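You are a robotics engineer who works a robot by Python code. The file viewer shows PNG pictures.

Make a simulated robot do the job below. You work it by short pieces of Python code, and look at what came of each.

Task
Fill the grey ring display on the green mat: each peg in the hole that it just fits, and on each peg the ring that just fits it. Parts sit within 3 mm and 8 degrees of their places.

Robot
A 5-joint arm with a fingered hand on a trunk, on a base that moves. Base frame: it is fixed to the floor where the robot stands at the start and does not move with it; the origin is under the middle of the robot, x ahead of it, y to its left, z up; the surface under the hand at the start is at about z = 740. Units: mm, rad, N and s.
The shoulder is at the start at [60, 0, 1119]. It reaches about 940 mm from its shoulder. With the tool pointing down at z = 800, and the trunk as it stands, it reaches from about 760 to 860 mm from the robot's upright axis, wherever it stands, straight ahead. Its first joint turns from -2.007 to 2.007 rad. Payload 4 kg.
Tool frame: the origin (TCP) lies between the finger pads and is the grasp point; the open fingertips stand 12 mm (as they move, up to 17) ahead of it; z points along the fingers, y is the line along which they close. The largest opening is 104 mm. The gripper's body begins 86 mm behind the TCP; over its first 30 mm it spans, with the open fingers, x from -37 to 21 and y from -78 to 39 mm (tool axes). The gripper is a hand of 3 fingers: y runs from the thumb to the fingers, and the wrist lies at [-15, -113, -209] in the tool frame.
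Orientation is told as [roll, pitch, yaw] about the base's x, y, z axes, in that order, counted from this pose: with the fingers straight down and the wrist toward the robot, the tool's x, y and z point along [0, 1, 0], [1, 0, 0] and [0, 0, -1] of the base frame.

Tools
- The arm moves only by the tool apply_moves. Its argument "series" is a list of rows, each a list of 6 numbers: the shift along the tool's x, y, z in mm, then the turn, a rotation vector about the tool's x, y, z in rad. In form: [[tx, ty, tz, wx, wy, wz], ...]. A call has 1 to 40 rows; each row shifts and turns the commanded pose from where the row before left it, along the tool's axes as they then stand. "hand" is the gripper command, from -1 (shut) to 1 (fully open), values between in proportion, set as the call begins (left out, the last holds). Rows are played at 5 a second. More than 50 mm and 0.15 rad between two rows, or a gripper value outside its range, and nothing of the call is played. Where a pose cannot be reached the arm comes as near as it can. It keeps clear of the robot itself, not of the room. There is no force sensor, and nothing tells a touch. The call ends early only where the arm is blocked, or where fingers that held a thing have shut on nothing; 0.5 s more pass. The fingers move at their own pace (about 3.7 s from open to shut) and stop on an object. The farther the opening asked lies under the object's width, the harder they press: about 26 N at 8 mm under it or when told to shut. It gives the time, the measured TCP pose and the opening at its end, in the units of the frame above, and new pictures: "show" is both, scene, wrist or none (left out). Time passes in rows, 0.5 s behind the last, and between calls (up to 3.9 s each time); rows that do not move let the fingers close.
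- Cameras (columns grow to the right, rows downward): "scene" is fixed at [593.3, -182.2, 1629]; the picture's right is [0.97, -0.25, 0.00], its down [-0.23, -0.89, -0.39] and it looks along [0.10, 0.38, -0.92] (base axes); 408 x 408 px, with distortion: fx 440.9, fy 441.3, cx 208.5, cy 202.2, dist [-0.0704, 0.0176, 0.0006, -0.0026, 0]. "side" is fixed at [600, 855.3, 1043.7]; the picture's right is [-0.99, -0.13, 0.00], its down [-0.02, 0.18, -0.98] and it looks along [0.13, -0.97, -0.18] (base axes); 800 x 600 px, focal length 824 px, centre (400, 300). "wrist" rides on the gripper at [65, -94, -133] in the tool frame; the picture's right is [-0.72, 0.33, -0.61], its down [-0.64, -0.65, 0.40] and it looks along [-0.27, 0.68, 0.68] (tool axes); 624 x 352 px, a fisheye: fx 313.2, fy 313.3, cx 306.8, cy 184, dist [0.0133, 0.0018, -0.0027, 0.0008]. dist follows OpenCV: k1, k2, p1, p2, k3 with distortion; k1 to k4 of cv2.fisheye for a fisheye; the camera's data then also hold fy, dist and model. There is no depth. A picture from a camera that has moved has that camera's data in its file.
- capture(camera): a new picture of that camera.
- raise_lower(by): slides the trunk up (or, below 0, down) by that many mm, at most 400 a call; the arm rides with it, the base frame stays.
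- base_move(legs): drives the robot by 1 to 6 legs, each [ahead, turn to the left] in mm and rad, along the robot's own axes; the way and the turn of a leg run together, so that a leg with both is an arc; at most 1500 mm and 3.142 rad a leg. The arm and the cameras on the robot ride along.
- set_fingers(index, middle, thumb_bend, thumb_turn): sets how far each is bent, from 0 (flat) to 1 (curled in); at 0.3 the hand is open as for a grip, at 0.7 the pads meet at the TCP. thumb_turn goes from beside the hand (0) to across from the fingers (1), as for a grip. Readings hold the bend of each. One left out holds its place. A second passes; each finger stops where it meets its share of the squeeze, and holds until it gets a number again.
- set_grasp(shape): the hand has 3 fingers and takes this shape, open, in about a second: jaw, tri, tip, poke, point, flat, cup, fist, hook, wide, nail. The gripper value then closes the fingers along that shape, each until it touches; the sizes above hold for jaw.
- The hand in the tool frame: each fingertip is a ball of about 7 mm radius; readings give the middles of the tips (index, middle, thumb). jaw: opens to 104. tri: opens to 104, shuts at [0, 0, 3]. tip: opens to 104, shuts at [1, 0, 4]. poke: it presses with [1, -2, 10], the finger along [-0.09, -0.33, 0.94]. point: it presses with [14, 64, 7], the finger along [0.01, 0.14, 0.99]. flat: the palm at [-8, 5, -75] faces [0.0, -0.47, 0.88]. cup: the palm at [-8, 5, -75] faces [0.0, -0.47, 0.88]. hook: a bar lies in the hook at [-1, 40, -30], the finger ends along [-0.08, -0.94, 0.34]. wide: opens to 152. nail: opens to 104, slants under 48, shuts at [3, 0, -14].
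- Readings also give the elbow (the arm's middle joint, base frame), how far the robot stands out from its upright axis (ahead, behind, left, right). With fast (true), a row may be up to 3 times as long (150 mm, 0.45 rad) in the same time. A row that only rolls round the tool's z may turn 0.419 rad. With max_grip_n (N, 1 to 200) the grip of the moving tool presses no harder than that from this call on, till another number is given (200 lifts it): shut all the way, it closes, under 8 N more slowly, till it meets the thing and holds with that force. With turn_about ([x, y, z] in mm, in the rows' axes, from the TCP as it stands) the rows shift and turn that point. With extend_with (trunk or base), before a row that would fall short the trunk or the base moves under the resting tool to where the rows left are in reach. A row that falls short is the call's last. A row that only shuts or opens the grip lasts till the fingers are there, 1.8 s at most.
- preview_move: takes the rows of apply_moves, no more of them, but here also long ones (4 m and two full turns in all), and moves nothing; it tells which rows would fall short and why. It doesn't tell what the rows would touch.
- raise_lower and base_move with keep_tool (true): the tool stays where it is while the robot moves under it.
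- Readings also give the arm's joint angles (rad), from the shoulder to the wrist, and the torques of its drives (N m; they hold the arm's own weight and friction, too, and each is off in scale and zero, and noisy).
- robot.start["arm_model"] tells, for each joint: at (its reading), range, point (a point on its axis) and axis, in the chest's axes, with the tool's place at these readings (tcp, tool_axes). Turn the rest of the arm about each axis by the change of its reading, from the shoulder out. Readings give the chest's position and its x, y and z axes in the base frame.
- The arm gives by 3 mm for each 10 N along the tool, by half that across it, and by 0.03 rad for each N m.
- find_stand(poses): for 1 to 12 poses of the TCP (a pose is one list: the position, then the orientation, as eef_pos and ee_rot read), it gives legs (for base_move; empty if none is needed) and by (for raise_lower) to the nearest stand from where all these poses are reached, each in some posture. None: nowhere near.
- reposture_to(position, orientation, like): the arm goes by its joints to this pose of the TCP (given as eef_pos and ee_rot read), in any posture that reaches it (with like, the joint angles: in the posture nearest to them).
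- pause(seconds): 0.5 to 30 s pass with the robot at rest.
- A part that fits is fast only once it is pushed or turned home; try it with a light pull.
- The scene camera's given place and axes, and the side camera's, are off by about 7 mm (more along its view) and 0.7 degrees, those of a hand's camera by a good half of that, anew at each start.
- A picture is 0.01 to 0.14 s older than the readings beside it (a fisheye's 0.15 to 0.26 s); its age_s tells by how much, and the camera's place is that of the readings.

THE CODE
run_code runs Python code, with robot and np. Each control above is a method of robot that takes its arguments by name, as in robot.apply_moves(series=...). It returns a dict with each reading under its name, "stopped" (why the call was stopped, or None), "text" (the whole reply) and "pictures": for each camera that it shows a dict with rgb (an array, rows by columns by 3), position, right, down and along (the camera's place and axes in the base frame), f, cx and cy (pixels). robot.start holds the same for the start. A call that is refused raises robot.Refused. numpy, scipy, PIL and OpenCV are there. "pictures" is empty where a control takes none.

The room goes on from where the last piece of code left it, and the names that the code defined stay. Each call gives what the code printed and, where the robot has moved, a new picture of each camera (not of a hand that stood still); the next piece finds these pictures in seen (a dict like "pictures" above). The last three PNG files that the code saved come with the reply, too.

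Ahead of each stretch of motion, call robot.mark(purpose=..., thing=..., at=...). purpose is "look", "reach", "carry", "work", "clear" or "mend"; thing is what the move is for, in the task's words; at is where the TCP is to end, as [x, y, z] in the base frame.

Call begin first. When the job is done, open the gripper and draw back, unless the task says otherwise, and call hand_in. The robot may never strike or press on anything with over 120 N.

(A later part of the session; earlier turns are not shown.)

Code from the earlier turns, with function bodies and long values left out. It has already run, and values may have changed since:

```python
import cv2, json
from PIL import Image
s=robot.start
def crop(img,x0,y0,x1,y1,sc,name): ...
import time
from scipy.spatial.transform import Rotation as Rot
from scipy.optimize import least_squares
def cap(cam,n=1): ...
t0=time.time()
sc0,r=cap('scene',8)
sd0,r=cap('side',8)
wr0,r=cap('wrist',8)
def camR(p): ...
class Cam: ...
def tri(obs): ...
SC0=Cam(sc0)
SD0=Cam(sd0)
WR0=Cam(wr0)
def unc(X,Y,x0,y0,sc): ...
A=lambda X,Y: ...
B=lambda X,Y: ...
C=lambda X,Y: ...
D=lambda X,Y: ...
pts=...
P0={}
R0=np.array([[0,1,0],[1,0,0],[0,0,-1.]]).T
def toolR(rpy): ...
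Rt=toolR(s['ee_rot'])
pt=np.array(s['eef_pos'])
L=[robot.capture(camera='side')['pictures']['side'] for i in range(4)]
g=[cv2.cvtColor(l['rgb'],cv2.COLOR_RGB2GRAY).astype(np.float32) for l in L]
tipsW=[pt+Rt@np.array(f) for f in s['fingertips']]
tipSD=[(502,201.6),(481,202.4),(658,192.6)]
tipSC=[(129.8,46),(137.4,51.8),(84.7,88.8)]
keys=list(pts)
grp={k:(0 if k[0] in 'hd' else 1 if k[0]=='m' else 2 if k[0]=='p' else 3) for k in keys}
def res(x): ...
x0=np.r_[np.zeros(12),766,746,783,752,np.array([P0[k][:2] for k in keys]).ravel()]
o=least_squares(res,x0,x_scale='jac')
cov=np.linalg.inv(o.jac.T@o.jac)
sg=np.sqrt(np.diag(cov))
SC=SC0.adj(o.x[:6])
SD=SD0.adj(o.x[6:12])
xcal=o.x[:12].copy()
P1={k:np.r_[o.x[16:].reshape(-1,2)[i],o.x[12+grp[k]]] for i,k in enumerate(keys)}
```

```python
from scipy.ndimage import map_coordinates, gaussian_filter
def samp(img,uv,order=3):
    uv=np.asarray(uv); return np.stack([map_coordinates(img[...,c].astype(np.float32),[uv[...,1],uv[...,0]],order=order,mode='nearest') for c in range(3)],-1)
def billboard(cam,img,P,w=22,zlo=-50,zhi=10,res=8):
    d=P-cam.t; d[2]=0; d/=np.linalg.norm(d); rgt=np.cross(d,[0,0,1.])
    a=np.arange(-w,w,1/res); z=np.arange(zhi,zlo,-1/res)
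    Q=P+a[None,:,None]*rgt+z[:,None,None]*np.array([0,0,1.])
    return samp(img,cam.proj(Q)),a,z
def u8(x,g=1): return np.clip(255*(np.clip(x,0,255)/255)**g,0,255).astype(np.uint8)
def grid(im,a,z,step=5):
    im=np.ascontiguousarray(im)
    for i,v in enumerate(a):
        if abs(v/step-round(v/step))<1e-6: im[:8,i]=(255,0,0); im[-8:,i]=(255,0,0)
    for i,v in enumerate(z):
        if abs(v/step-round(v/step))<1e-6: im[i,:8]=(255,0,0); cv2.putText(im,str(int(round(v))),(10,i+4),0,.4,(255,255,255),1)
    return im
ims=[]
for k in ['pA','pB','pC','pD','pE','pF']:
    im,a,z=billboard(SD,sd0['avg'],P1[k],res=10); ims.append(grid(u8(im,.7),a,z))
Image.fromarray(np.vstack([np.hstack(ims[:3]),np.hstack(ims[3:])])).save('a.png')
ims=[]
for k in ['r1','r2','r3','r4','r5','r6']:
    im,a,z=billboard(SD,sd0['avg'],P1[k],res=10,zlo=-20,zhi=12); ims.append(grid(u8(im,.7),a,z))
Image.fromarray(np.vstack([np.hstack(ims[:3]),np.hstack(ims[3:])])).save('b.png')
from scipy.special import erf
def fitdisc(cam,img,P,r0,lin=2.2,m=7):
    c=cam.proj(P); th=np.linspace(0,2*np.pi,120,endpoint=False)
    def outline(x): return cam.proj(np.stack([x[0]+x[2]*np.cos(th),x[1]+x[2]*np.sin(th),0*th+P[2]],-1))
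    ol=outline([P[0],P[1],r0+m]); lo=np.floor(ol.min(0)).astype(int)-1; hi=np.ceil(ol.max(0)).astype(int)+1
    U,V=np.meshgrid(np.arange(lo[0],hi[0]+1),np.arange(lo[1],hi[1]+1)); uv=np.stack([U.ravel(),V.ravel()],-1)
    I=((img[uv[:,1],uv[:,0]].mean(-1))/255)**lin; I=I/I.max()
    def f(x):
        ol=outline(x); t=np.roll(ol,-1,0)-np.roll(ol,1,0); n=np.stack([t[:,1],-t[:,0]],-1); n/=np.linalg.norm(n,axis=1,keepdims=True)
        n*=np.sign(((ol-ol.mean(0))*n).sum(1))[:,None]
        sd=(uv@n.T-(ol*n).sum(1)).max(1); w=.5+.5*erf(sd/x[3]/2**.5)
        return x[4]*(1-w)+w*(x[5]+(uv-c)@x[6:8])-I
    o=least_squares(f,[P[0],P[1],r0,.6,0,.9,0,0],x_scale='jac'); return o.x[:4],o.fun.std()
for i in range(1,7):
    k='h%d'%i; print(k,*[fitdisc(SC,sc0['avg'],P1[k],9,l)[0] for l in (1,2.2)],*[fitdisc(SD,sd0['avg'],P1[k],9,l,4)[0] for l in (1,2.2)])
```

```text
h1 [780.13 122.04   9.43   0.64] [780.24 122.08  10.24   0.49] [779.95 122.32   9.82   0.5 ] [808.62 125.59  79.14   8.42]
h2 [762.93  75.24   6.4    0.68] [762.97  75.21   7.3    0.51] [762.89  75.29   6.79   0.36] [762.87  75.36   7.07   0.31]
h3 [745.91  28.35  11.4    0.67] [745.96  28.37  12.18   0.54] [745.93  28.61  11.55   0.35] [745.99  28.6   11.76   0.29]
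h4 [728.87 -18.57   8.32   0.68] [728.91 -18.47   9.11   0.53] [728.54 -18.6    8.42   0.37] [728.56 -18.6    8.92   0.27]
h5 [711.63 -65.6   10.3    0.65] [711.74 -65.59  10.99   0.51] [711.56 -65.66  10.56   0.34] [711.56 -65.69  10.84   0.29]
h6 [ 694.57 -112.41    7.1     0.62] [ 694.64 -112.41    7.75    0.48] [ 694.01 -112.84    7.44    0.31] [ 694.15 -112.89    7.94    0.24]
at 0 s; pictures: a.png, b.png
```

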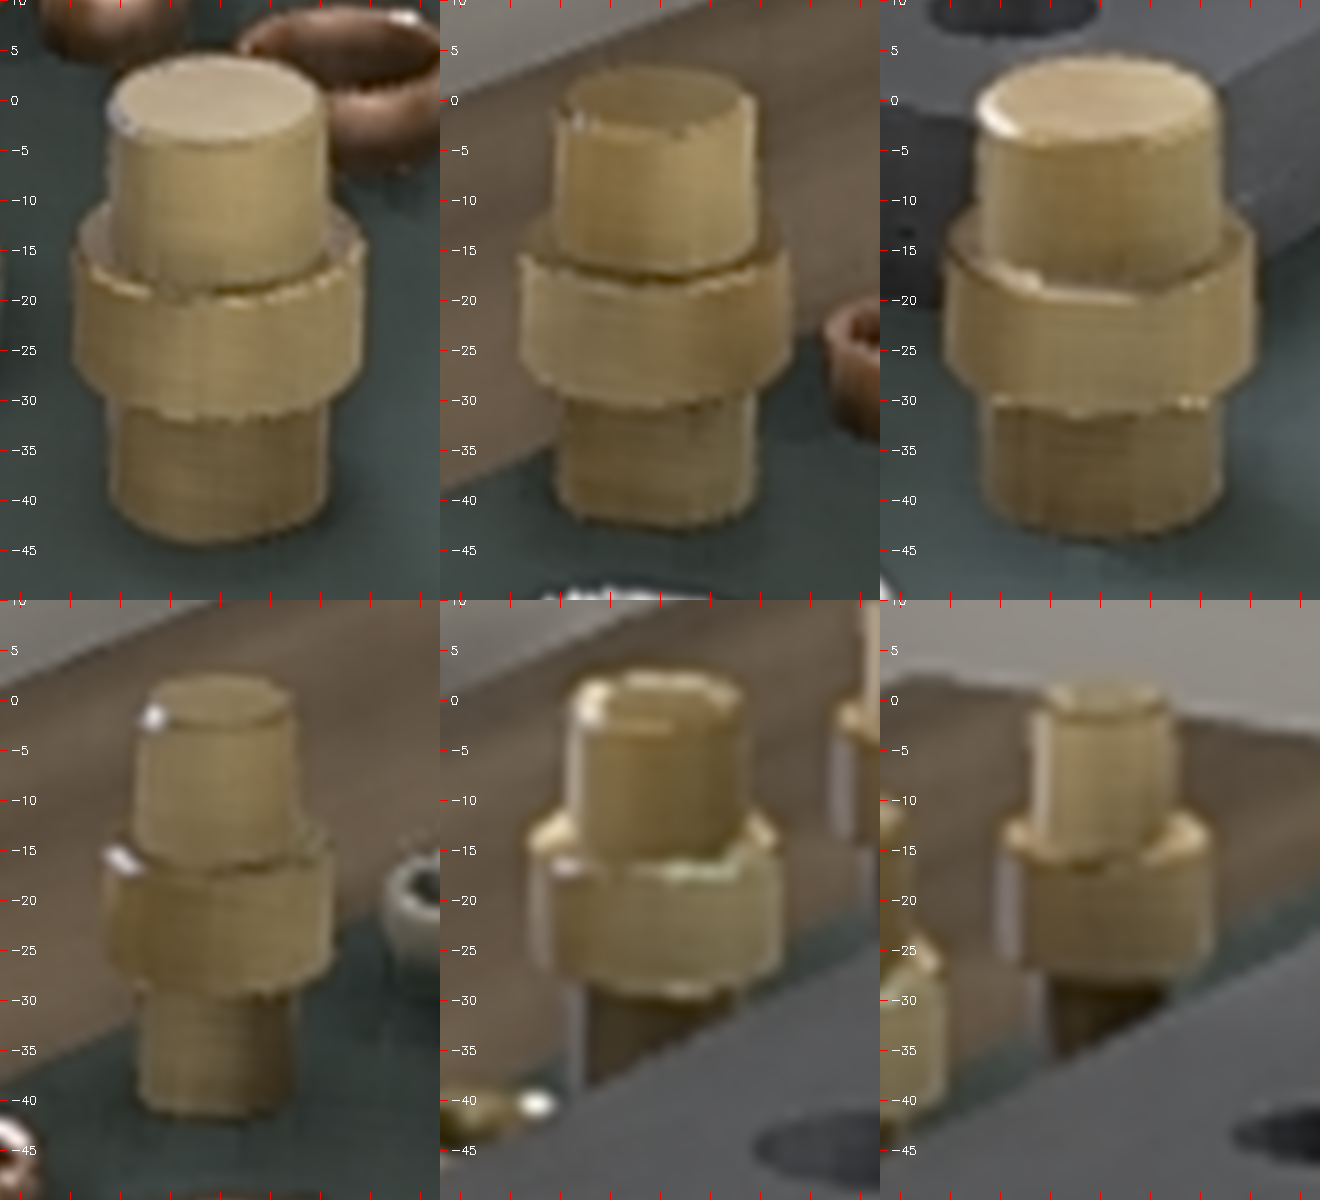

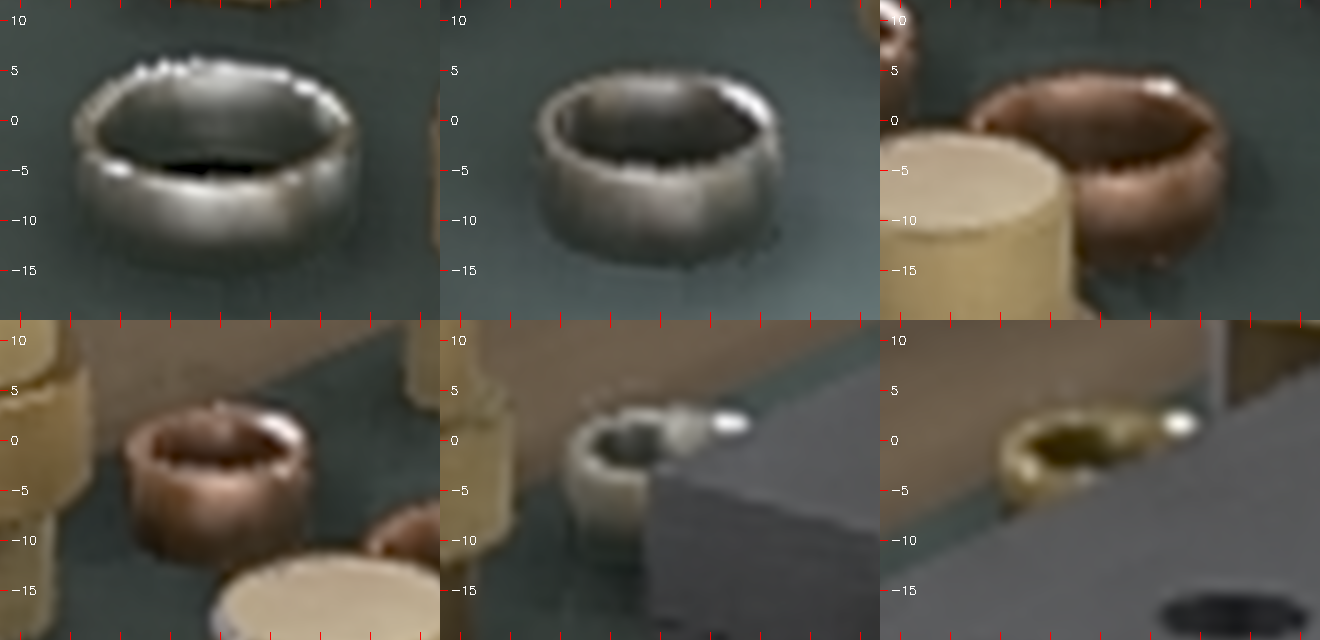

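```python
crop(sc0['rgb'],0,270,140,408,7,'a.png')
for z in (150,250,300,350):
    print(z,[ (np.round(SC.onz(np.array(uv,float),z)[:2]),round(np.linalg.norm(SC.onz(np.array(uv,float),z)[:2]))) for uv in [(17,290),(60,302),(88,338),(92,370)]])
def yaw_at(P,sh): 
    d=np.array(P[:2])-sh; return np.arctan2(d[1],d[0])-np.arcsin(15.2/np.linalg.norm(d))
def rows_between(p0,Ra,poses):
    rows=[]
    for p,R in poses:
        rows.append(list(Ra.T@(p-p0))+list(Rot.from_matrix(Ra.T@R).as_rotvec())); p0,Ra=p,R
    return [[float(v) for v in r] for r in rows]
sh=np.array([60.5,.4])
for P in ([600,-100,790],[694,-112,790],[800,100,765],[830,140,765]):
    P=np.array(P,float)
    r=robot.preview_move(series=rows_between(pt,Rt,[(P,toolR([0,0,yaw_at(P,sh)]))])); print(P,r['text'])
r=robot.find_stand(poses=[list(P1[k])+[0,0,yaw_at(P1[k],np.array([140,110]))] for k in ['pB','h6','r1']]); print(r['text'])
```

```text
150 [(array([ 47., 286.]), 290), (array([186., 210.]), 280), (array([260.,  70.]), 269), (array([257., -32.]), 259)]
250 [(array([ 84., 255.]), 268), (array([213., 183.]), 281), (array([282.,  53.]), 287), (array([280., -42.]), 283)]
300 [(array([102., 239.]), 260), (array([227., 170.]), 284), (array([294.,  45.]), 297), (array([291., -47.]), 295)]
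350 [(array([121., 223.]), 254), (array([241., 157.]), 287), (array([305.,  36.]), 307), (array([302., -52.]), 307)]
[ 600. -100.  790.] every row is in reach
fingertips at the last pose, as now bent (base frame): [[659.0, -107.0, 787.0], [656.0, -124.0, 786.0], [543.0, -88.0, 788.0]]
[ 694. -112.  790.] every row is in reach
fingertips at the last pose, as now bent (base frame): [[753.0, -118.0, 787.0], [751.0, -135.0, 786.0], [637.0, -101.0, 788.0]]
[800. 100. 765.] every row is in reach
fingertips at the last pose, as now bent (base frame): [[858.0, 112.0, 762.0], [861.0, 95.0, 761.0], [742.0, 93.0, 763.0]]
[830. 140. 765.] every row is in reach
fingertips at the last pose, as now bent (base frame): [[887.0, 155.0, 762.0], [891.0, 138.0, 761.0], [773.0, 130.0, 763.0]]
legs: [[0.0, 0.785], [106.1, 0.0], [0.0, -0.262]]
by: -100.0
at 0 s; pictures: scene, wrist, side, a.png
```

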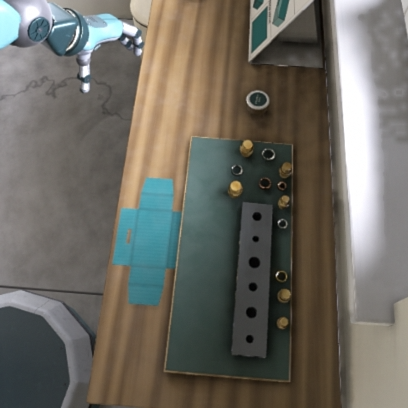

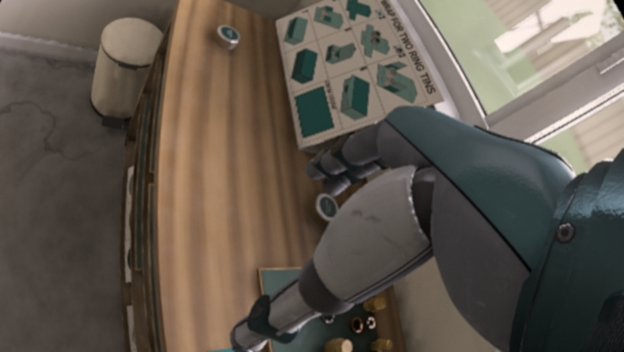

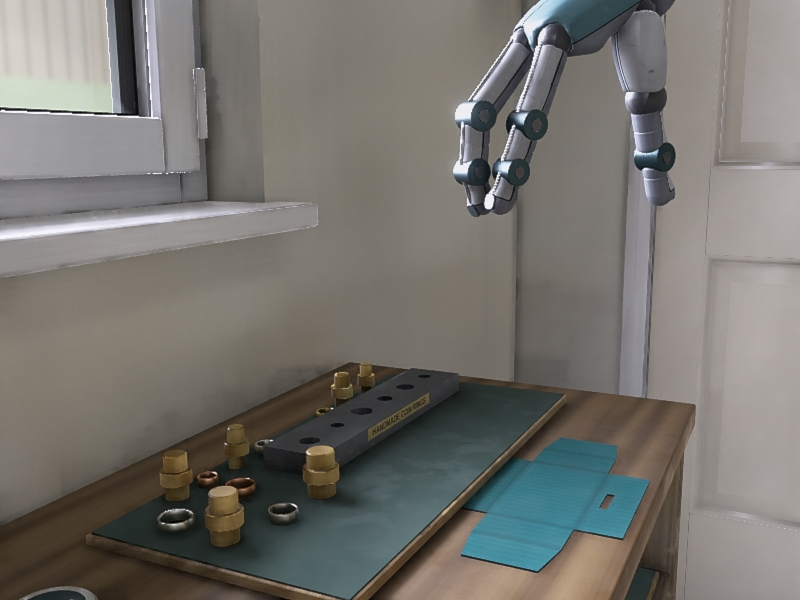

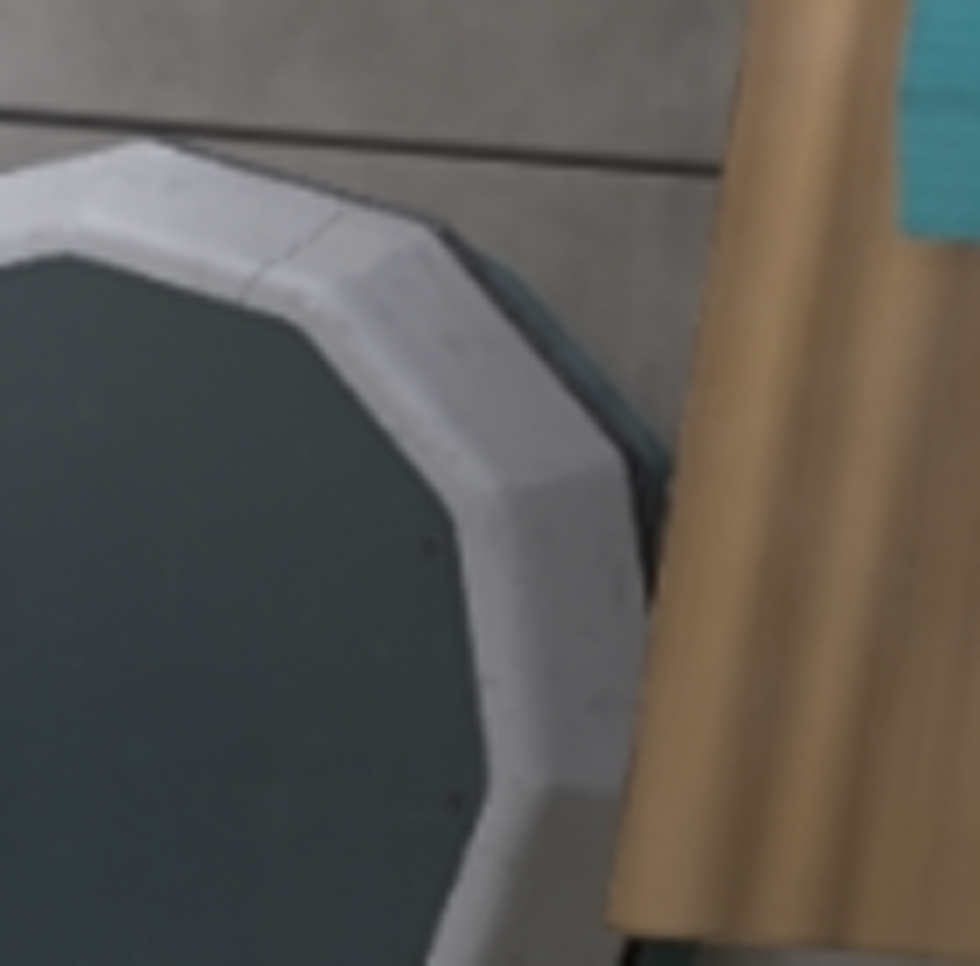

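```python
LOG={}
def state(r): return {k:r[k] for k in r if k not in('pictures','text')}
LOG['start']=dict(r=state(s),scene=sc0,side=sd0,wrist=wr0)
def snap(label,r,n=3):
    d=dict(r=state(r))
    for c in('scene','side','wrist'): d[c]=cap(c,n)[0]
    LOG[label]=d; return d
robot.mark(purpose='reach',thing='pegs on the green mat',at=[657,487,1019])
r=robot.base_move(legs=[[0,0.85],[150,0],[0,-0.85]]); print(r['text'])
d=snap('base',r); print(d['wrist']['position'],d['wrist']['along'])
```

```text
t: 5.8
eef_pos: [653.0, 489.3, 1018.8]
ee_rot: [0.008, 0.0, 0.612]
finger_gap: 104.0
shape: jaw
bend: [0.3, 0.3, 0.3, 0.97]
fingertips: [[6.2, 57.8, 2.9], [-11.3, 58.4, 4.1], [0.0, -58.9, 2.0]]
joint angles: [-0.62, 0.501, 0.0, 1.67, 0.0, 0.325, 0.016]
joint torques: [1.75, -16.33, 0.49, -8.92, -0.13, -0.64, 0.01]
elbow: [314.9, 226.0, 1400.0]
trunk travel left (down, up): [-632.0, 358.0]
robot x, y, heading: [95.2, 110.0, 0.0]
stands out: [632.0, 286.0, 424.0, 326.0]
chest position: [96.9, 111.2, 1119.3]
chest axes: [[1.0, 0.0041, 0.0], [-0.0041, 1.0, -0.0003], [0.0, 0.0003, 1.0]]
[ 538.1  487.7 1152.6] [ 0.71  0.18 -0.68]
at 6 s; pictures: scene, wrist, side
```

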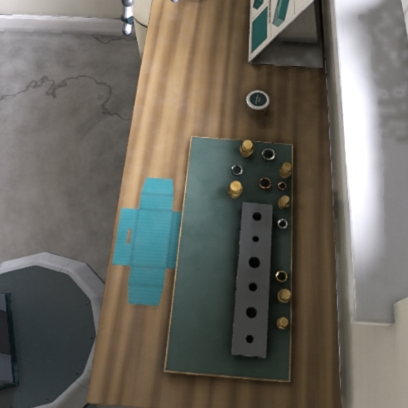

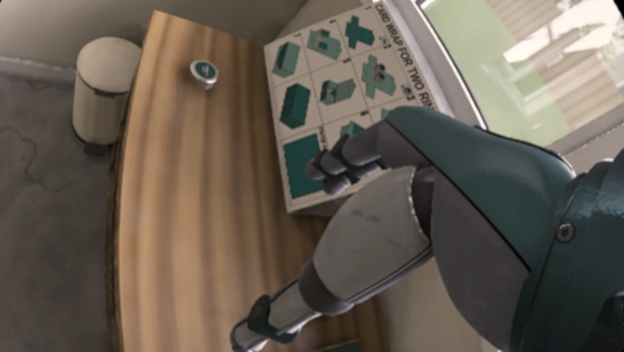

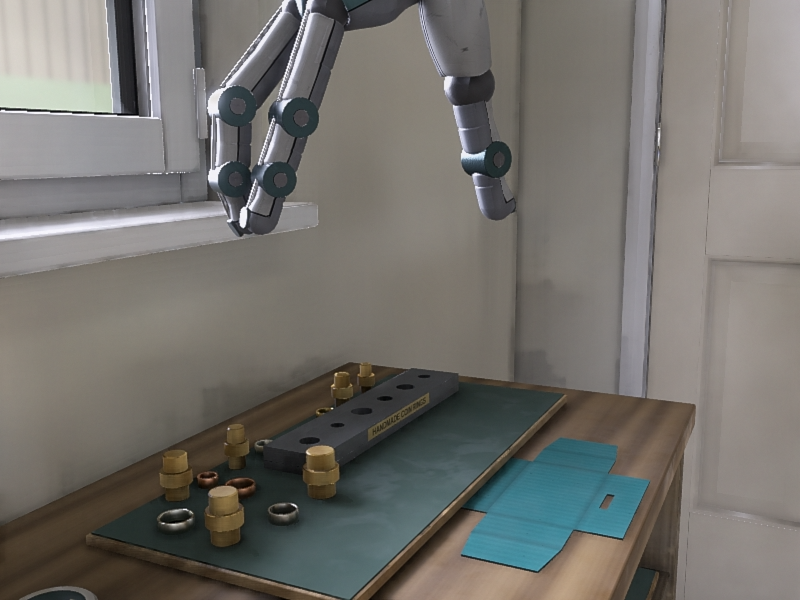

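```python
import re
AM=s['arm_model']
def fk(q):
    p=np.array(AM['tcp'],float); R=np.array(AM['tool_axes'],float).T
    for i in range(6,-1,-1):
        ax=np.array(AM['axis'][i],float)
        if not ax.any(): continue
        M=Rot.from_rotvec(ax/np.linalg.norm(ax)*(q[i]-AM['at'][i])).as_matrix(); c=np.array(AM['point'][i]); p=c+M@(p-c); R=M@R
    return p,R
def fkw(r,q=None):
    p,R=fk(r['joint angles'] if q is None else q); Cx=np.array(r['chest axes']).T
    return np.array(r['chest position'])+Cx@p,Cx@R
def rpy(R): return Rot.from_matrix(R@R0.T).as_euler('xyz')
np.set_printoptions(precision=4,suppress=True,linewidth=160)
last=r
p,R=fkw(last); print(p,rpy(R))
t0=time.time()
pv=robot.preview_move(series=[[0,0,0,0,0,0]]); print({k:v for k,v in pv.items() if k!='pictures'},time.time()-t0)
pv=robot.preview_move(series=[[0,0,200,0,0,0]]); print({k:v for k,v in pv.items() if k!='pictures'},time.time()-t0)
pv=robot.preview_move(series=[[20,0,0,0,0,0]]); print({k:v for k,v in pv.items() if k!='pictures'},time.time()-t0)
pv=robot.preview_move(series=[[200,0,0,0,0,0]]); print({k:v for k,v in pv.items() if k!='pictures'},time.time()-t0)
print([np.array(last['eef_pos'])+toolR(last['ee_rot'])@np.array(f) for f in last['fingertips']])
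for l in LOG:
    rr=LOG[l]['r']; w=Cam(LOG[l]['wrist']); R=toolR(rr['ee_rot']); print(R.T@(w.t-rr['eef_pos'])); print((R.T@w.R).T)
```

```text
[ 653.4089  488.2106 1020.4713] [0.0095 0.0003 0.6114]
{'stopped': None, 'text': 'every row is in reach\nfingertips at the last pose, as now bent (base frame): [[697.0, 527.0, 1017.0], [708.0, 513.0, 1016.0], [605.0, 454.0, 1018.0]]', 'every row is in reach': '', 'fingertips at the last pose, as now bent (base frame)': [[697.0, 527.0, 1017.0], [708.0, 513.0, 1016.0], [605.0, 454.0, 1018.0]]} 0.1147758960723877
{'stopped': None, 'text': 'every row is in reach\nfingertips at the last pose, as now bent (base frame): [[696.0, 528.0, 817.0], [707.0, 515.0, 816.0], [604.0, 456.0, 818.0]]', 'every row is in reach': '', 'fingertips at the last pose, as now bent (base frame)': [[696.0, 528.0, 817.0], [707.0, 515.0, 816.0], [604.0, 456.0, 818.0]]} 0.24455523490905762
{'stopped': None, 'text': 'every row is in reach\nfingertips at the last pose, as now bent (base frame): [[686.0, 543.0, 1017.0], [697.0, 530.0, 1016.0], [594.0, 471.0, 1018.0]]', 'every row is in reach': '', 'fingertips at the last pose, as now bent (base frame)': [[686.0, 543.0, 1017.0], [697.0, 530.0, 1016.0], [594.0, 471.0, 1018.0]]} 0.3608555793762207
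{'stopped': None, 'text': "would fall short: row 1 (row 1: the arm can't take that pose from this posture; short by 162.0 mm and 0.035 rad; no clear posture reaches the last pose from here; with extend_with the robot looks for a place from which the rows are in reach)\nfingertips at the last pose, as now bent (base frame): [[583.0, 690.0, 1019.0], [593.0, 677.0, 1018.0], [490.0, 618.0, 1020.0]]", 'would fall short': "row 1 (row 1: the arm can't take that pose from this posture; short by 162.0 mm and 0.035 rad; no clear posture reaches the last pose from here; with extend_with the robot looks for a place from which the rows are in reach)", 'fingertips at the last pose, as now bent (base frame)': [[583.0, 690.0, 1019.0], [593.0, 677.0, 1018.0], [490.0, 618.0, 1020.0]]} 0.7200696468353271
[array([ 696.7342,  527.6   , 1015.9497]), array([ 707.2733,  513.6292, 1014.6097]), array([ 604.7811,  455.4747, 1016.8001])]
[  63.6439  -93.6012 -132.8326]
[[-0.7203  0.3271 -0.6117]
 [-0.6399 -0.6537  0.404 ]
 [-0.2677  0.6824  0.6802]]
[  65.7694  -94.9649 -133.2781]
[[-0.7201  0.3248 -0.6132]
 [-0.6394 -0.6538  0.4046]
 [-0.2695  0.6834  0.6785]]
at 6 s; pictures: scene, wrist, side
```

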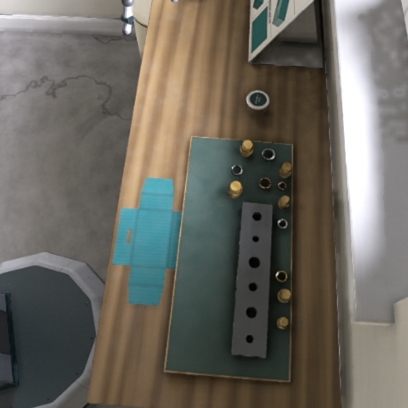

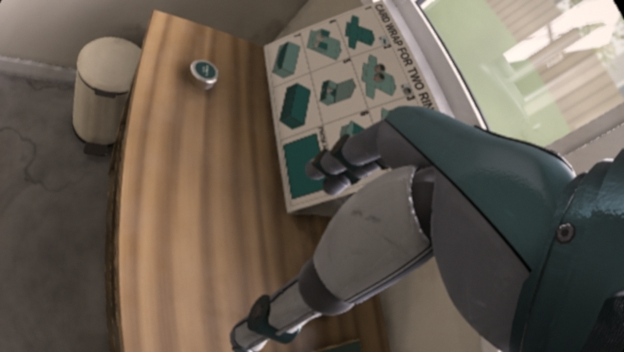

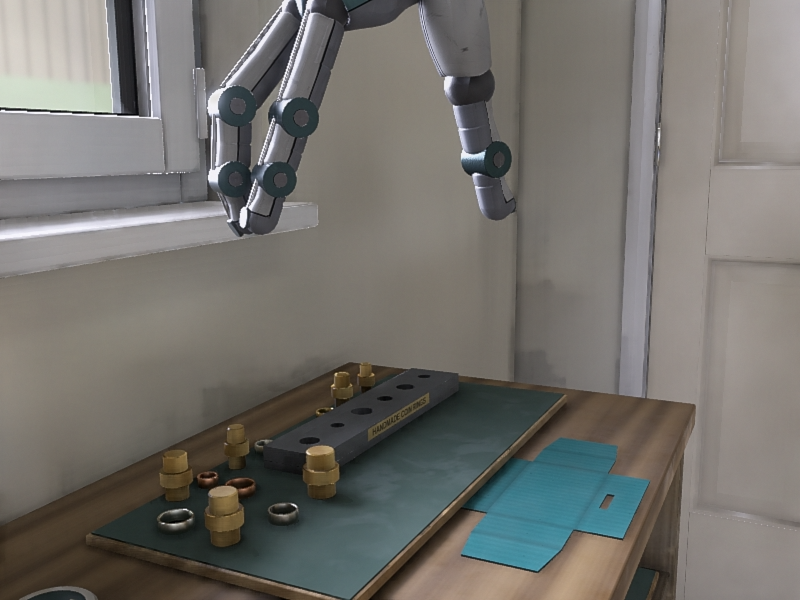

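```python
rng=np.random.default_rng(0)
KEY='fingertips at the last pose, as now bent (base frame)'
def cmdpose(n=16,L=150):
    F=np.array(last['fingertips']); a=[];b=[]
    for i in range(n):
        d=np.array([rng.uniform(-5,5),rng.uniform(-L,20),rng.uniform(-L,L)])
        pv=robot.preview_move(series=[[*map(float,d),0,0,0]]); a+=list(F+d); b+=pv[KEY]
    a=np.array(a);b=np.array(b); R=Rot.align_vectors(b-b.mean(0),a-a.mean(0))[0].as_matrix()
    return b.mean(0)-R@a.mean(0),R
cp,cR=cmdpose(30); print(cp,rpy(cR))
SH=np.array([156.3,111.5])
def up(P,roll=0,pitch=0): return toolR([roll,pitch,yaw_at(P,SH)])
def path(wps,vmax=45,vend=6,vstart=10,acc=12,blend=25):
    P=[cp.copy()]+[np.array(w,float) for w in wps]; Q=[P[0]]
    for i in range(1,len(P)-1):
        a,b,c=P[i-1],P[i],P[i+1]; la,lc=np.linalg.norm(a-b),np.linalg.norm(c-b)
        s0=b+(a-b)/la*min(blend,la*.5); s1=b+(c-b)/lc*min(blend,lc*.5)
        for t in np.linspace(0,1,12): Q.append((1-t)**2*s0+2*t*(1-t)*b+t*t*s1)
    Q.append(P[-1]); Q=np.array(Q); S=np.r_[0,np.cumsum(np.linalg.norm(np.diff(Q,axis=0),axis=1))]; T=S[-1]
    if T<1e-6: return [P[-1]]
    ss=np.linspace(0,T,400); v=np.minimum(vmax,np.minimum(np.sqrt(vstart**2+2*acc*ss),np.sqrt(vend**2+2*acc*(T-ss))))
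    tt=np.r_[0,np.cumsum(np.diff(ss)/(.5*(v[1:]+v[:-1])))]; n=int(np.ceil(tt[-1]-1e-6))
    si=np.interp(np.arange(1,n+1)/n*tt[-1],tt,ss)
    return [np.array([np.interp(x,S,Q[:,j]) for j in range(3)]) for x in si]
TILT=[0.,0.]
def mkposes(PP,tilt=None):
    tilt=TILT if tilt is None else tilt
    e0=rpy(cR)-np.array([0,0,yaw_at(cp,SH)]); e1=np.array([tilt[0],tilt[1],tilt[2] if len(tilt)>2 else -tilt[0]*1.327]); n=len(PP)
    return [(p,toolR(e0+(e1-e0)*(i+1)/n+np.array([0,0,yaw_at(p,SH)]))) for i,p in enumerate(PP)]
def hv(gap): return float(np.clip(2*gap/104-1,-1,1))
HIST=[]
def play(poses,gap=None,grip=None,hold=0,quiet=False):
    global cp,cR,last
    rows=rows_between(cp,cR,poses)+[[0.]*6]*hold; kw={}
    if gap is not None: kw['hand']=hv(gap)
    if grip is not None: kw['max_grip_n']=grip
    r=robot.apply_moves(series=rows,**kw); last=r
    if poses: cp,cR=poses[-1][0].copy(),poses[-1][1].copy()
    r['cp']=cp.copy(); r['cR']=cR.copy(); HIST.append(state(r))
    if r['stopped'] or 'short' in r['text']: print('!!!',r['text'])
    elif not quiet: print('t',r['t'],'n',len(rows),'cmd',cp.round(1),'err',(np.array(r['eef_pos'])-cp).round(1),(np.array(r['ee_rot'])-rpy(cR)).round(3),'gap',r['finger_gap'],r['bend'],r['fingertips'],'tq',r['joint torques'])
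    return r
def go(wps,gap=None,grip=None,hold=0,tilt=None,**k): return play(mkposes(path(wps,**k),tilt),gap,grip,hold)
def tcp_for(P,off):
    T=np.array(P,float)
    for i in range(3): T=np.array(P)-up(T,*TILT)@np.array(off)
    return T
T=tcp_for([*P1['pC'][:2],825],[-2.5,0,0])
ps=mkposes(path([T+[0,0,45],T])); print(len(ps),T)
print(robot.preview_move(series=rows_between(cp,cR,ps))['text'])
```

```text
[ 653.5056  488.547  1019.8628] [0.0091 0.0002 0.6108]
12 [752.9546 196.1105 825.    ]
every row is in reach
fingertips at the last pose, as now bent (base frame): [[810.0, 209.0, 822.0], [813.0, 192.0, 821.0], [694.0, 189.0, 823.0]]
at 6 s; pictures: scene, wrist, side
```

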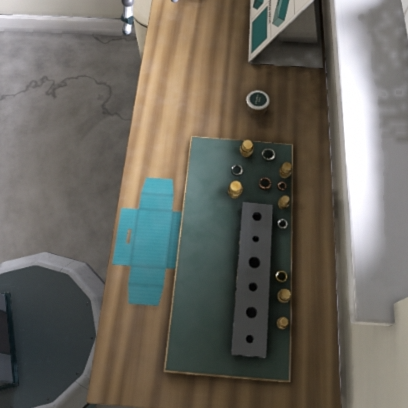

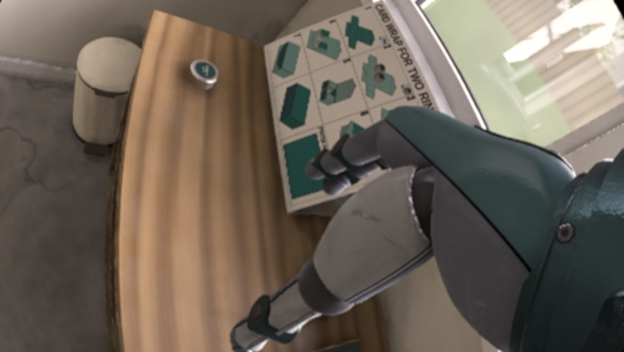

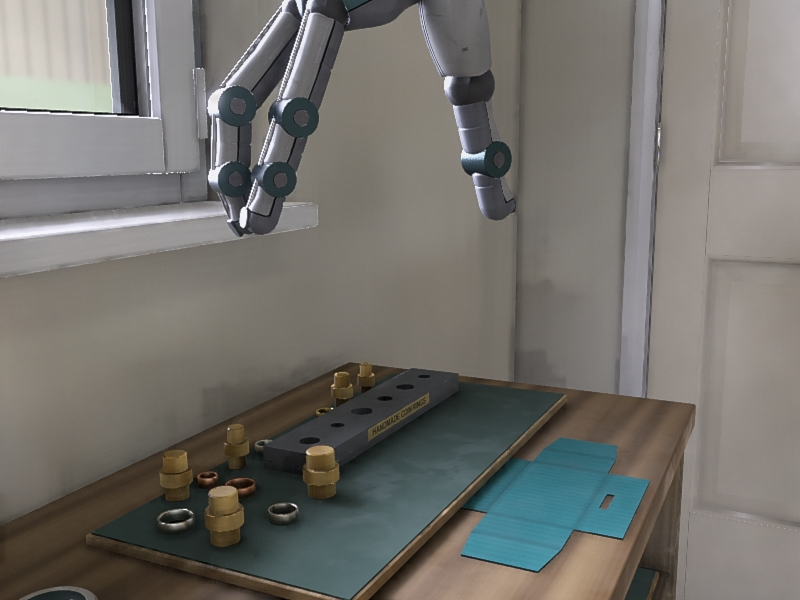

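```python
robot.mark(purpose='reach',thing='24 mm peg',at=[753,196,791])
r=play(ps,gap=38); d=snap('overC',r)
p2,R2=cmdpose(); print(p2-cp,rpy(R2)-rpy(cR)); print(r['text'])
crop(d['wrist']['rgb'],120,100,500,352,4,'a.png'); crop(d['side']['rgb'],200,250,500,520,4,'b.png')
```

```text
t 8.7 n 12 cmd [753.  196.1 825. ] err [ 0.   0.1 -0.4] [ 0.002  0.002 -0.002] gap 36.5 [0.55, 0.55, 0.56, 1.0] [[6.7, 25.8, 3.9], [-10.8, 26.0, 3.8], [0.0, -27.2, 3.2]] tq [1.09, -19.31, 0.01, -7.07, -0.09, -0.64, 0.09]
[ 0.0916 -0.3585 -0.0273] [ 0.001   0.0012 -0.0016]
t: 8.7
eef_pos: [753.0, 196.2, 824.6]
ee_rot: [0.002, 0.002, 0.114]
finger_gap: 36.5
shape: jaw
bend: [0.55, 0.55, 0.56, 1.0]
fingertips: [[6.7, 25.8, 3.9], [-10.8, 26.0, 3.8], [0.0, -27.2, 3.2]]
joint angles: [-0.11, 0.831, 0.0, 1.777, 0.0, -0.11, 0.0]
joint torques: [1.09, -19.31, 0.01, -7.07, -0.09, -0.64, 0.09]
elbow: [431.3, 147.0, 1318.1]
joints allow a turn about the tool's z of: [0.0, 0.0]
trunk travel left (down, up): [-632.0, 358.0]
robot x, y, heading: [95.2, 110.0, 0.002]
stands out: [720.0, 286.0, 326.0, 326.0]
chest position: [97.0, 111.0, 1119.3]
chest axes: [[1.0, 0.0052, 0.0], [-0.0052, 1.0, -0.0001], [0.0, 0.0001, 1.0]]
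at 9 s; pictures: scene, wrist, side, a.png, b.png
```

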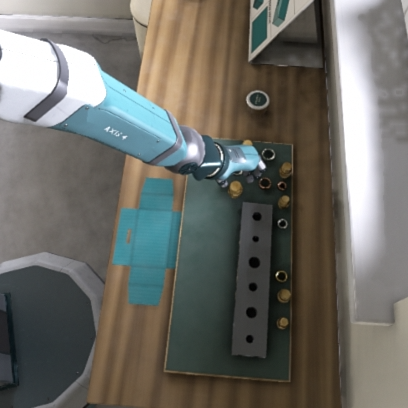

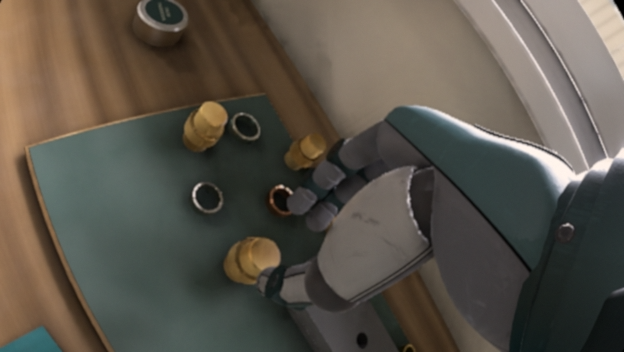

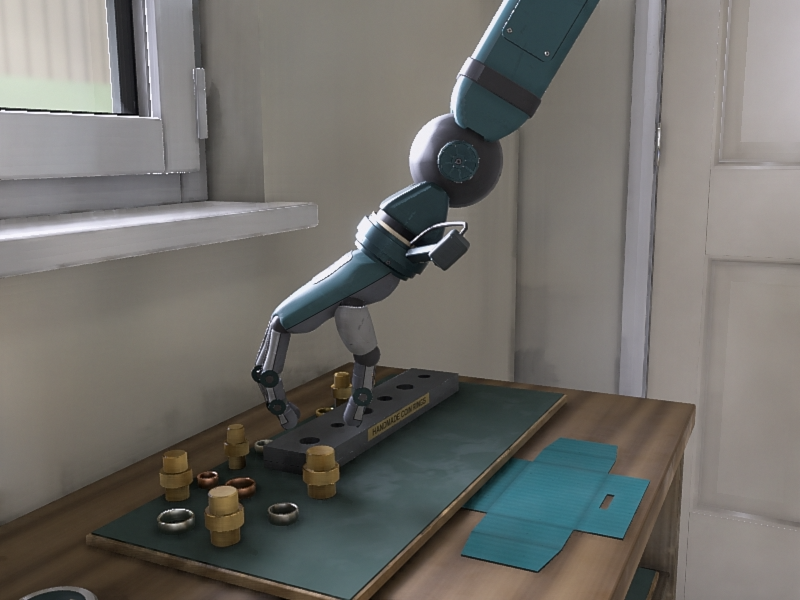

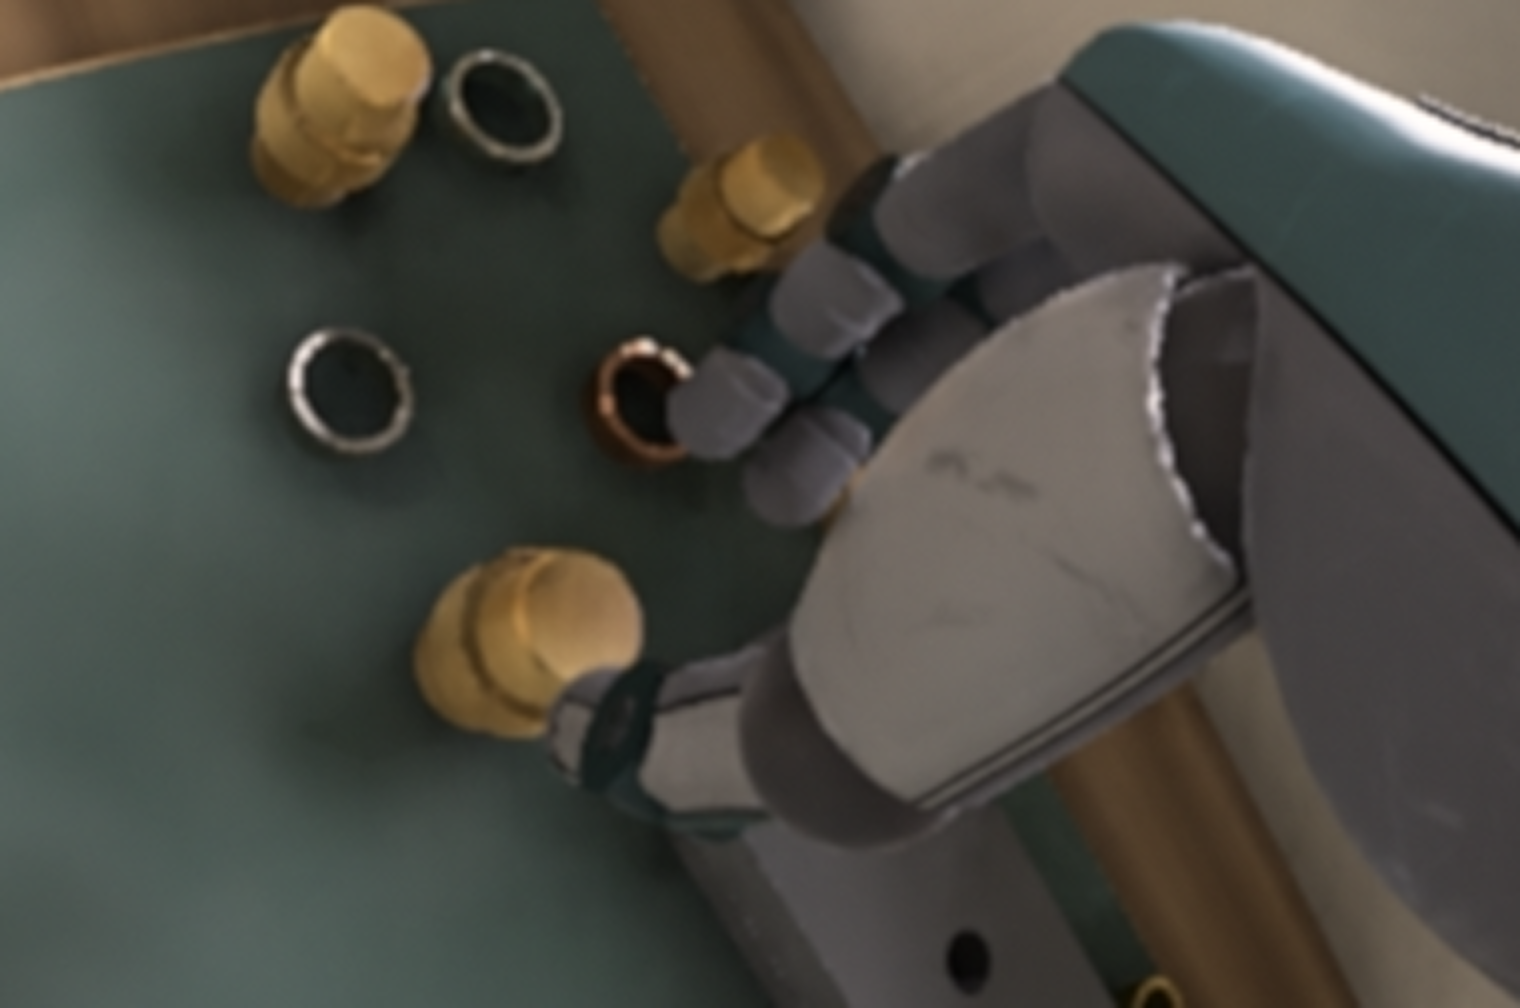

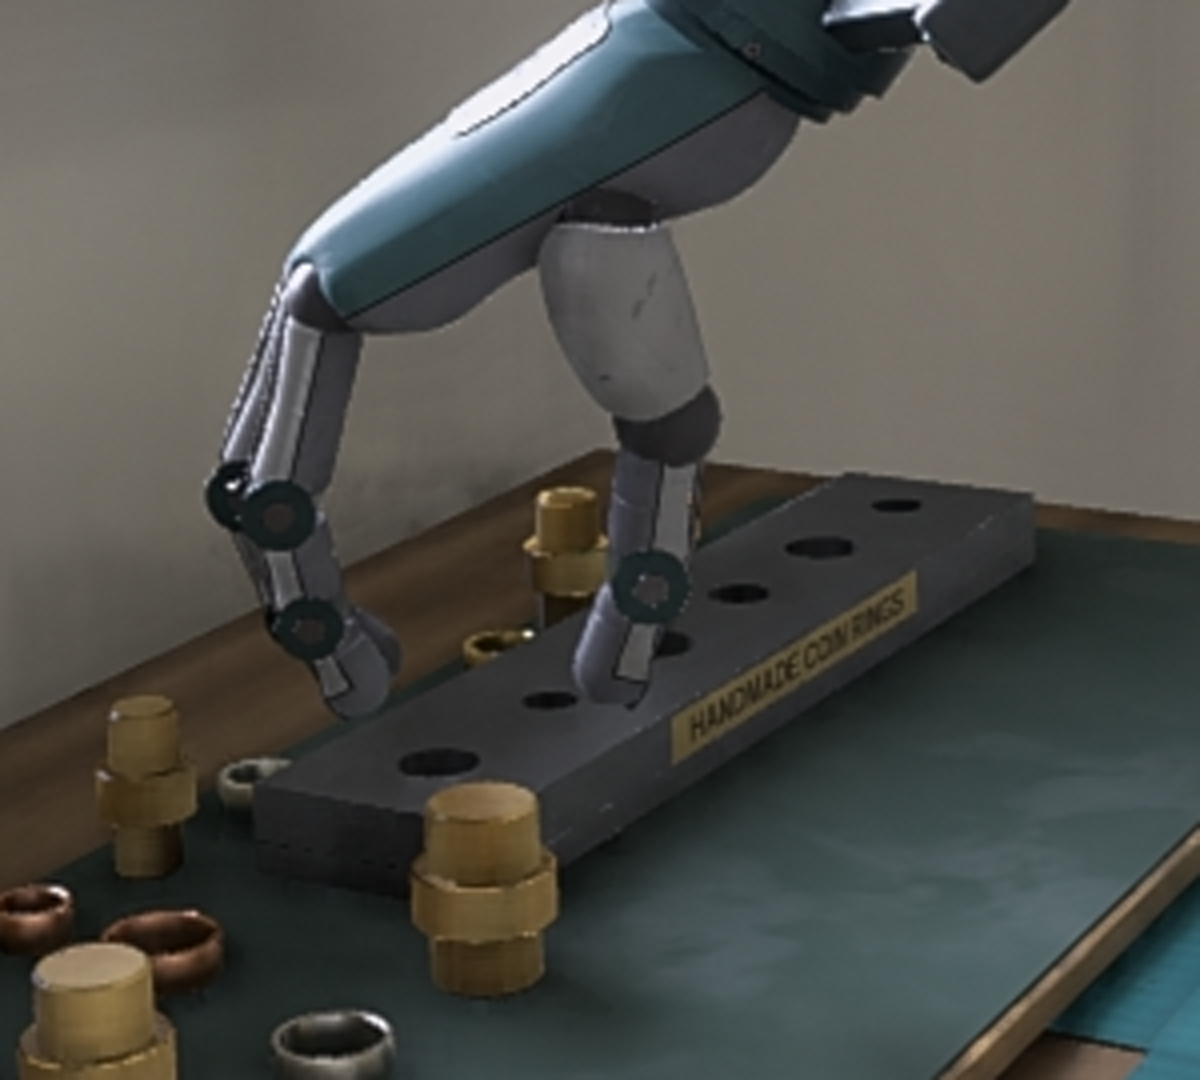

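```python
Wp=lambda X,Y:unc(X,Y,120,100,4); Sp=lambda X,Y:unc(X,Y,200,250,4)
Mr=np.array([[-0.7202,0.326,-0.6125],[-0.6396,-0.6537,0.4043],[-0.2686,0.683,0.6793]]).T
U_,_,V_=np.linalg.svd(Mr); Mr=U_@V_
WM0=Cam(wr0,Mr,np.array([65,-94,-133.]))
def wcam(WM,p,R): return Cam(wr0,R@WM.R,p+R@WM.t)
LOG['start']['pose']=(np.array([558.2,374.2,1019.2]),toolR([.009,0,.607])); LOG['base']['pose']=(np.array([653.0,488.9,1019.3]),toolR([.009,0,.611])); LOG['overC']['pose']=(cp.copy(),cR.copy())
OBS=[]
for k in keys:
    w=0.2 if k[0]=='h' else 0.45
    OBS+=[('start','scene',k,pts[k][0],w),('start','side',k,pts[k][1],w)]
for i in range(3): OBS+=[('start','scene',i,tipSC[i],.8),('start','side',i,tipSD[i],1.5)]
OBS+=[('start','scene','matTL',A(333,130),.4),('start','wrist','matTL',unc(645,671,0,0,2.5),.6),('start','wrist','r3',unc(893,811,0,0,2.5),.6),('start','wrist','r4',unc(927,807,0,0,2.5),.6),('start','wrist','pC',unc(866,863,0,0,2.5),.8)]
OBS+=[('start','wrist',0,(317,170),1.2),('start','wrist',1,(334,185),1.2)]
for k,uv in dict(pA=(372,57),r1=(505,107),pB=(786,170),r2=(350,390),r3=(655,399),pC=(584,615),h2=(969,961)).items(): OBS.append(('overC','wrist',k,Wp(*uv),.5))
OBS+=[('overC','wrist','matTL',(26.5,146.5),1),('overC','wrist','matTR',(266,93.5),1),('overC','wrist',0,Wp(712,415),.8),('overC','wrist',1,Wp(788,482),.8),('overC','wrist',2,Wp(603,725),1.5),
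('overC','side',0,Sp(357,685),.5),('overC','side',2,Sp(608,672),.5),('overC','side',1,Sp(370,652),1)]
keys2=keys+['matTL']; grp['matTL']=1; P1['matTL']=SC.onz(A(333,130),754)
labs=['start','base','overC']
def unpack(x):
    a=SC0.adj(x[:6]); b=SD0.adj(x[6:12]); wm=WM0.adj(x[12:18]); zs=x[18:22]
    po={l:(LOG[l]['pose'][0]+x[22+6*i:25+6*i],Rot.from_rotvec(x[25+6*i:28+6*i]).as_matrix()@LOG[l]['pose'][1]) for i,l in enumerate(labs)}
    xy=x[40:].reshape(-1,2); return a,b,wm,po,{k:np.r_[xy[i],zs[grp[k]]] for i,k in enumerate(keys2)}
def res(x,det=False):
    a,b,wm,po,PP=unpack(x); pri=np.array([5,5,9,.008,.008,.008])
    r=list(x[:6]/pri)+list(x[6:12]/pri)+list(x[12:18]/pri/.55)+list(x[22:40]/np.tile([.6,.6,.6,.002,.002,.002],3))+[(x[20]-x[19]-40)/.3]
    for l,c,k,uv,w in OBS:
        cam={'scene':a,'side':b,'wrist':wcam(wm,*po[l])}[c]
        P=PP[k] if isinstance(k,str) else po[l][0]+po[l][1]@np.array(LOG[l]['r']['fingertips'][k])
        e=cam.proj(P)-uv; r+=list(e/w)
        if det and (c=='wrist' or not isinstance(k,str)): print(l,c,k,e.round(2))
    return np.array(r)
x0=np.r_[xcal,np.zeros(6),777,754,794,764,np.zeros(18),np.array([P1[k][:2] for k in keys2]).ravel()]
o=least_squares(res,x0,x_scale='jac',loss='soft_l1',f_scale=2); res(o.x,True); x=o.x
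print(o.cost); 
for j in (0,6,12,22,28,34): print(x[j:j+3].round(2),np.degrees(x[j+3:j+6]).round(2))
print(x[18:22])
SC,SD,WM,po,P2=unpack(x); xb=x.copy()
for k in P2: print(k,P2[k].round(1))
```

```text
start scene 0 [0.29 1.25]
start side 0 [-1.08 -0.76]
start scene 1 [-0.15  0.57]
start side 1 [ 0.61 -0.59]
start scene 2 [ 0.12 -0.86]
start side 2 [ 0.08 -0.79]
start wrist matTL [0.71 0.2 ]
start wrist r3 [-0.13  0.17]
start wrist r4 [ 0.1  -0.61]
start wrist pC [-0.07  1.43]
start wrist 0 [-2.85  0.98]
start wrist 1 [-3.02  2.32]
overC wrist pA [ 0.64 -0.17]
overC wrist r1 [ 0.06 -0.28]
overC wrist pB [ 0.42 -0.33]
overC wrist r2 [ 0.34 -0.34]
overC wrist r3 [-0.21  0.54]
overC wrist pC [-0.19  0.15]
overC wrist h2 [ 0.06 -0.25]
overC wrist matTL [-0.66  0.09]
overC wrist matTR [-1.96 -0.72]
overC wrist 0 [-0.93  0.12]
overC wrist 1 [0.32 0.15]
overC wrist 2 [ 1.9  -0.21]
overC side 0 [-0.81 -0.29]
overC side 2 [ 0.27 -0.67]
overC side 1 [-1.36  1.3 ]
47.29670886342754
[-0.59 -3.05 -3.47] [ 0.56  0.16 -0.36]
[0.87 0.44 5.99] [0.24 0.39 0.66]
[ 2.65  2.32 -3.16] [0.02 0.24 0.03]
[-0.01 -0.22 -0.26] [-0.06 -0.05 -0.02]
[ 0.  0. -0.] [-0.  0.  0.]
[0.02 0.21 0.24] [ 0.08 -0.11  0.  ]
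[774.6813 751.8551 792.2311 762.2689]
h1 [780.5 124.4 774.7]
h2 [763.3  77.5 774.7]
h3 [747.   30.8 774.7]
h4 [729.7 -16.4 774.7]
h5 [712.7 -63.4 774.7]
h6 [ 695.1 -110.2  774.7]
matTR [920.2 286.2 751.9]
matBL [ 524.2 -126.   751.9]
dTR [819.9 141.5 774.7]
dBL [ 654.7 -128.6  774.7]
dBR [ 714.6 -150.7  774.7]
pA [807.  288.3 792.2]
pB [874.7 214.8 792.2]
pC [754.  195.6 792.2]
pD [846.3 141.3 792.2]
pE [783.5 -48.8 792.2]
pF [764.5 -96.9 792.2]
r1 [853.6 268.9 762.3]
r2 [772.9 247.6 762.3]
r3 [823.9 200.3 762.3]
r4 [858.5 185.6 762.3]
r5 [832.2 100.6 762.3]
r6 [795.   -6.8 762.3]
matTL [696.5 364.  751.9]
at 9 s; pictures: none, as the robot has not moved
```

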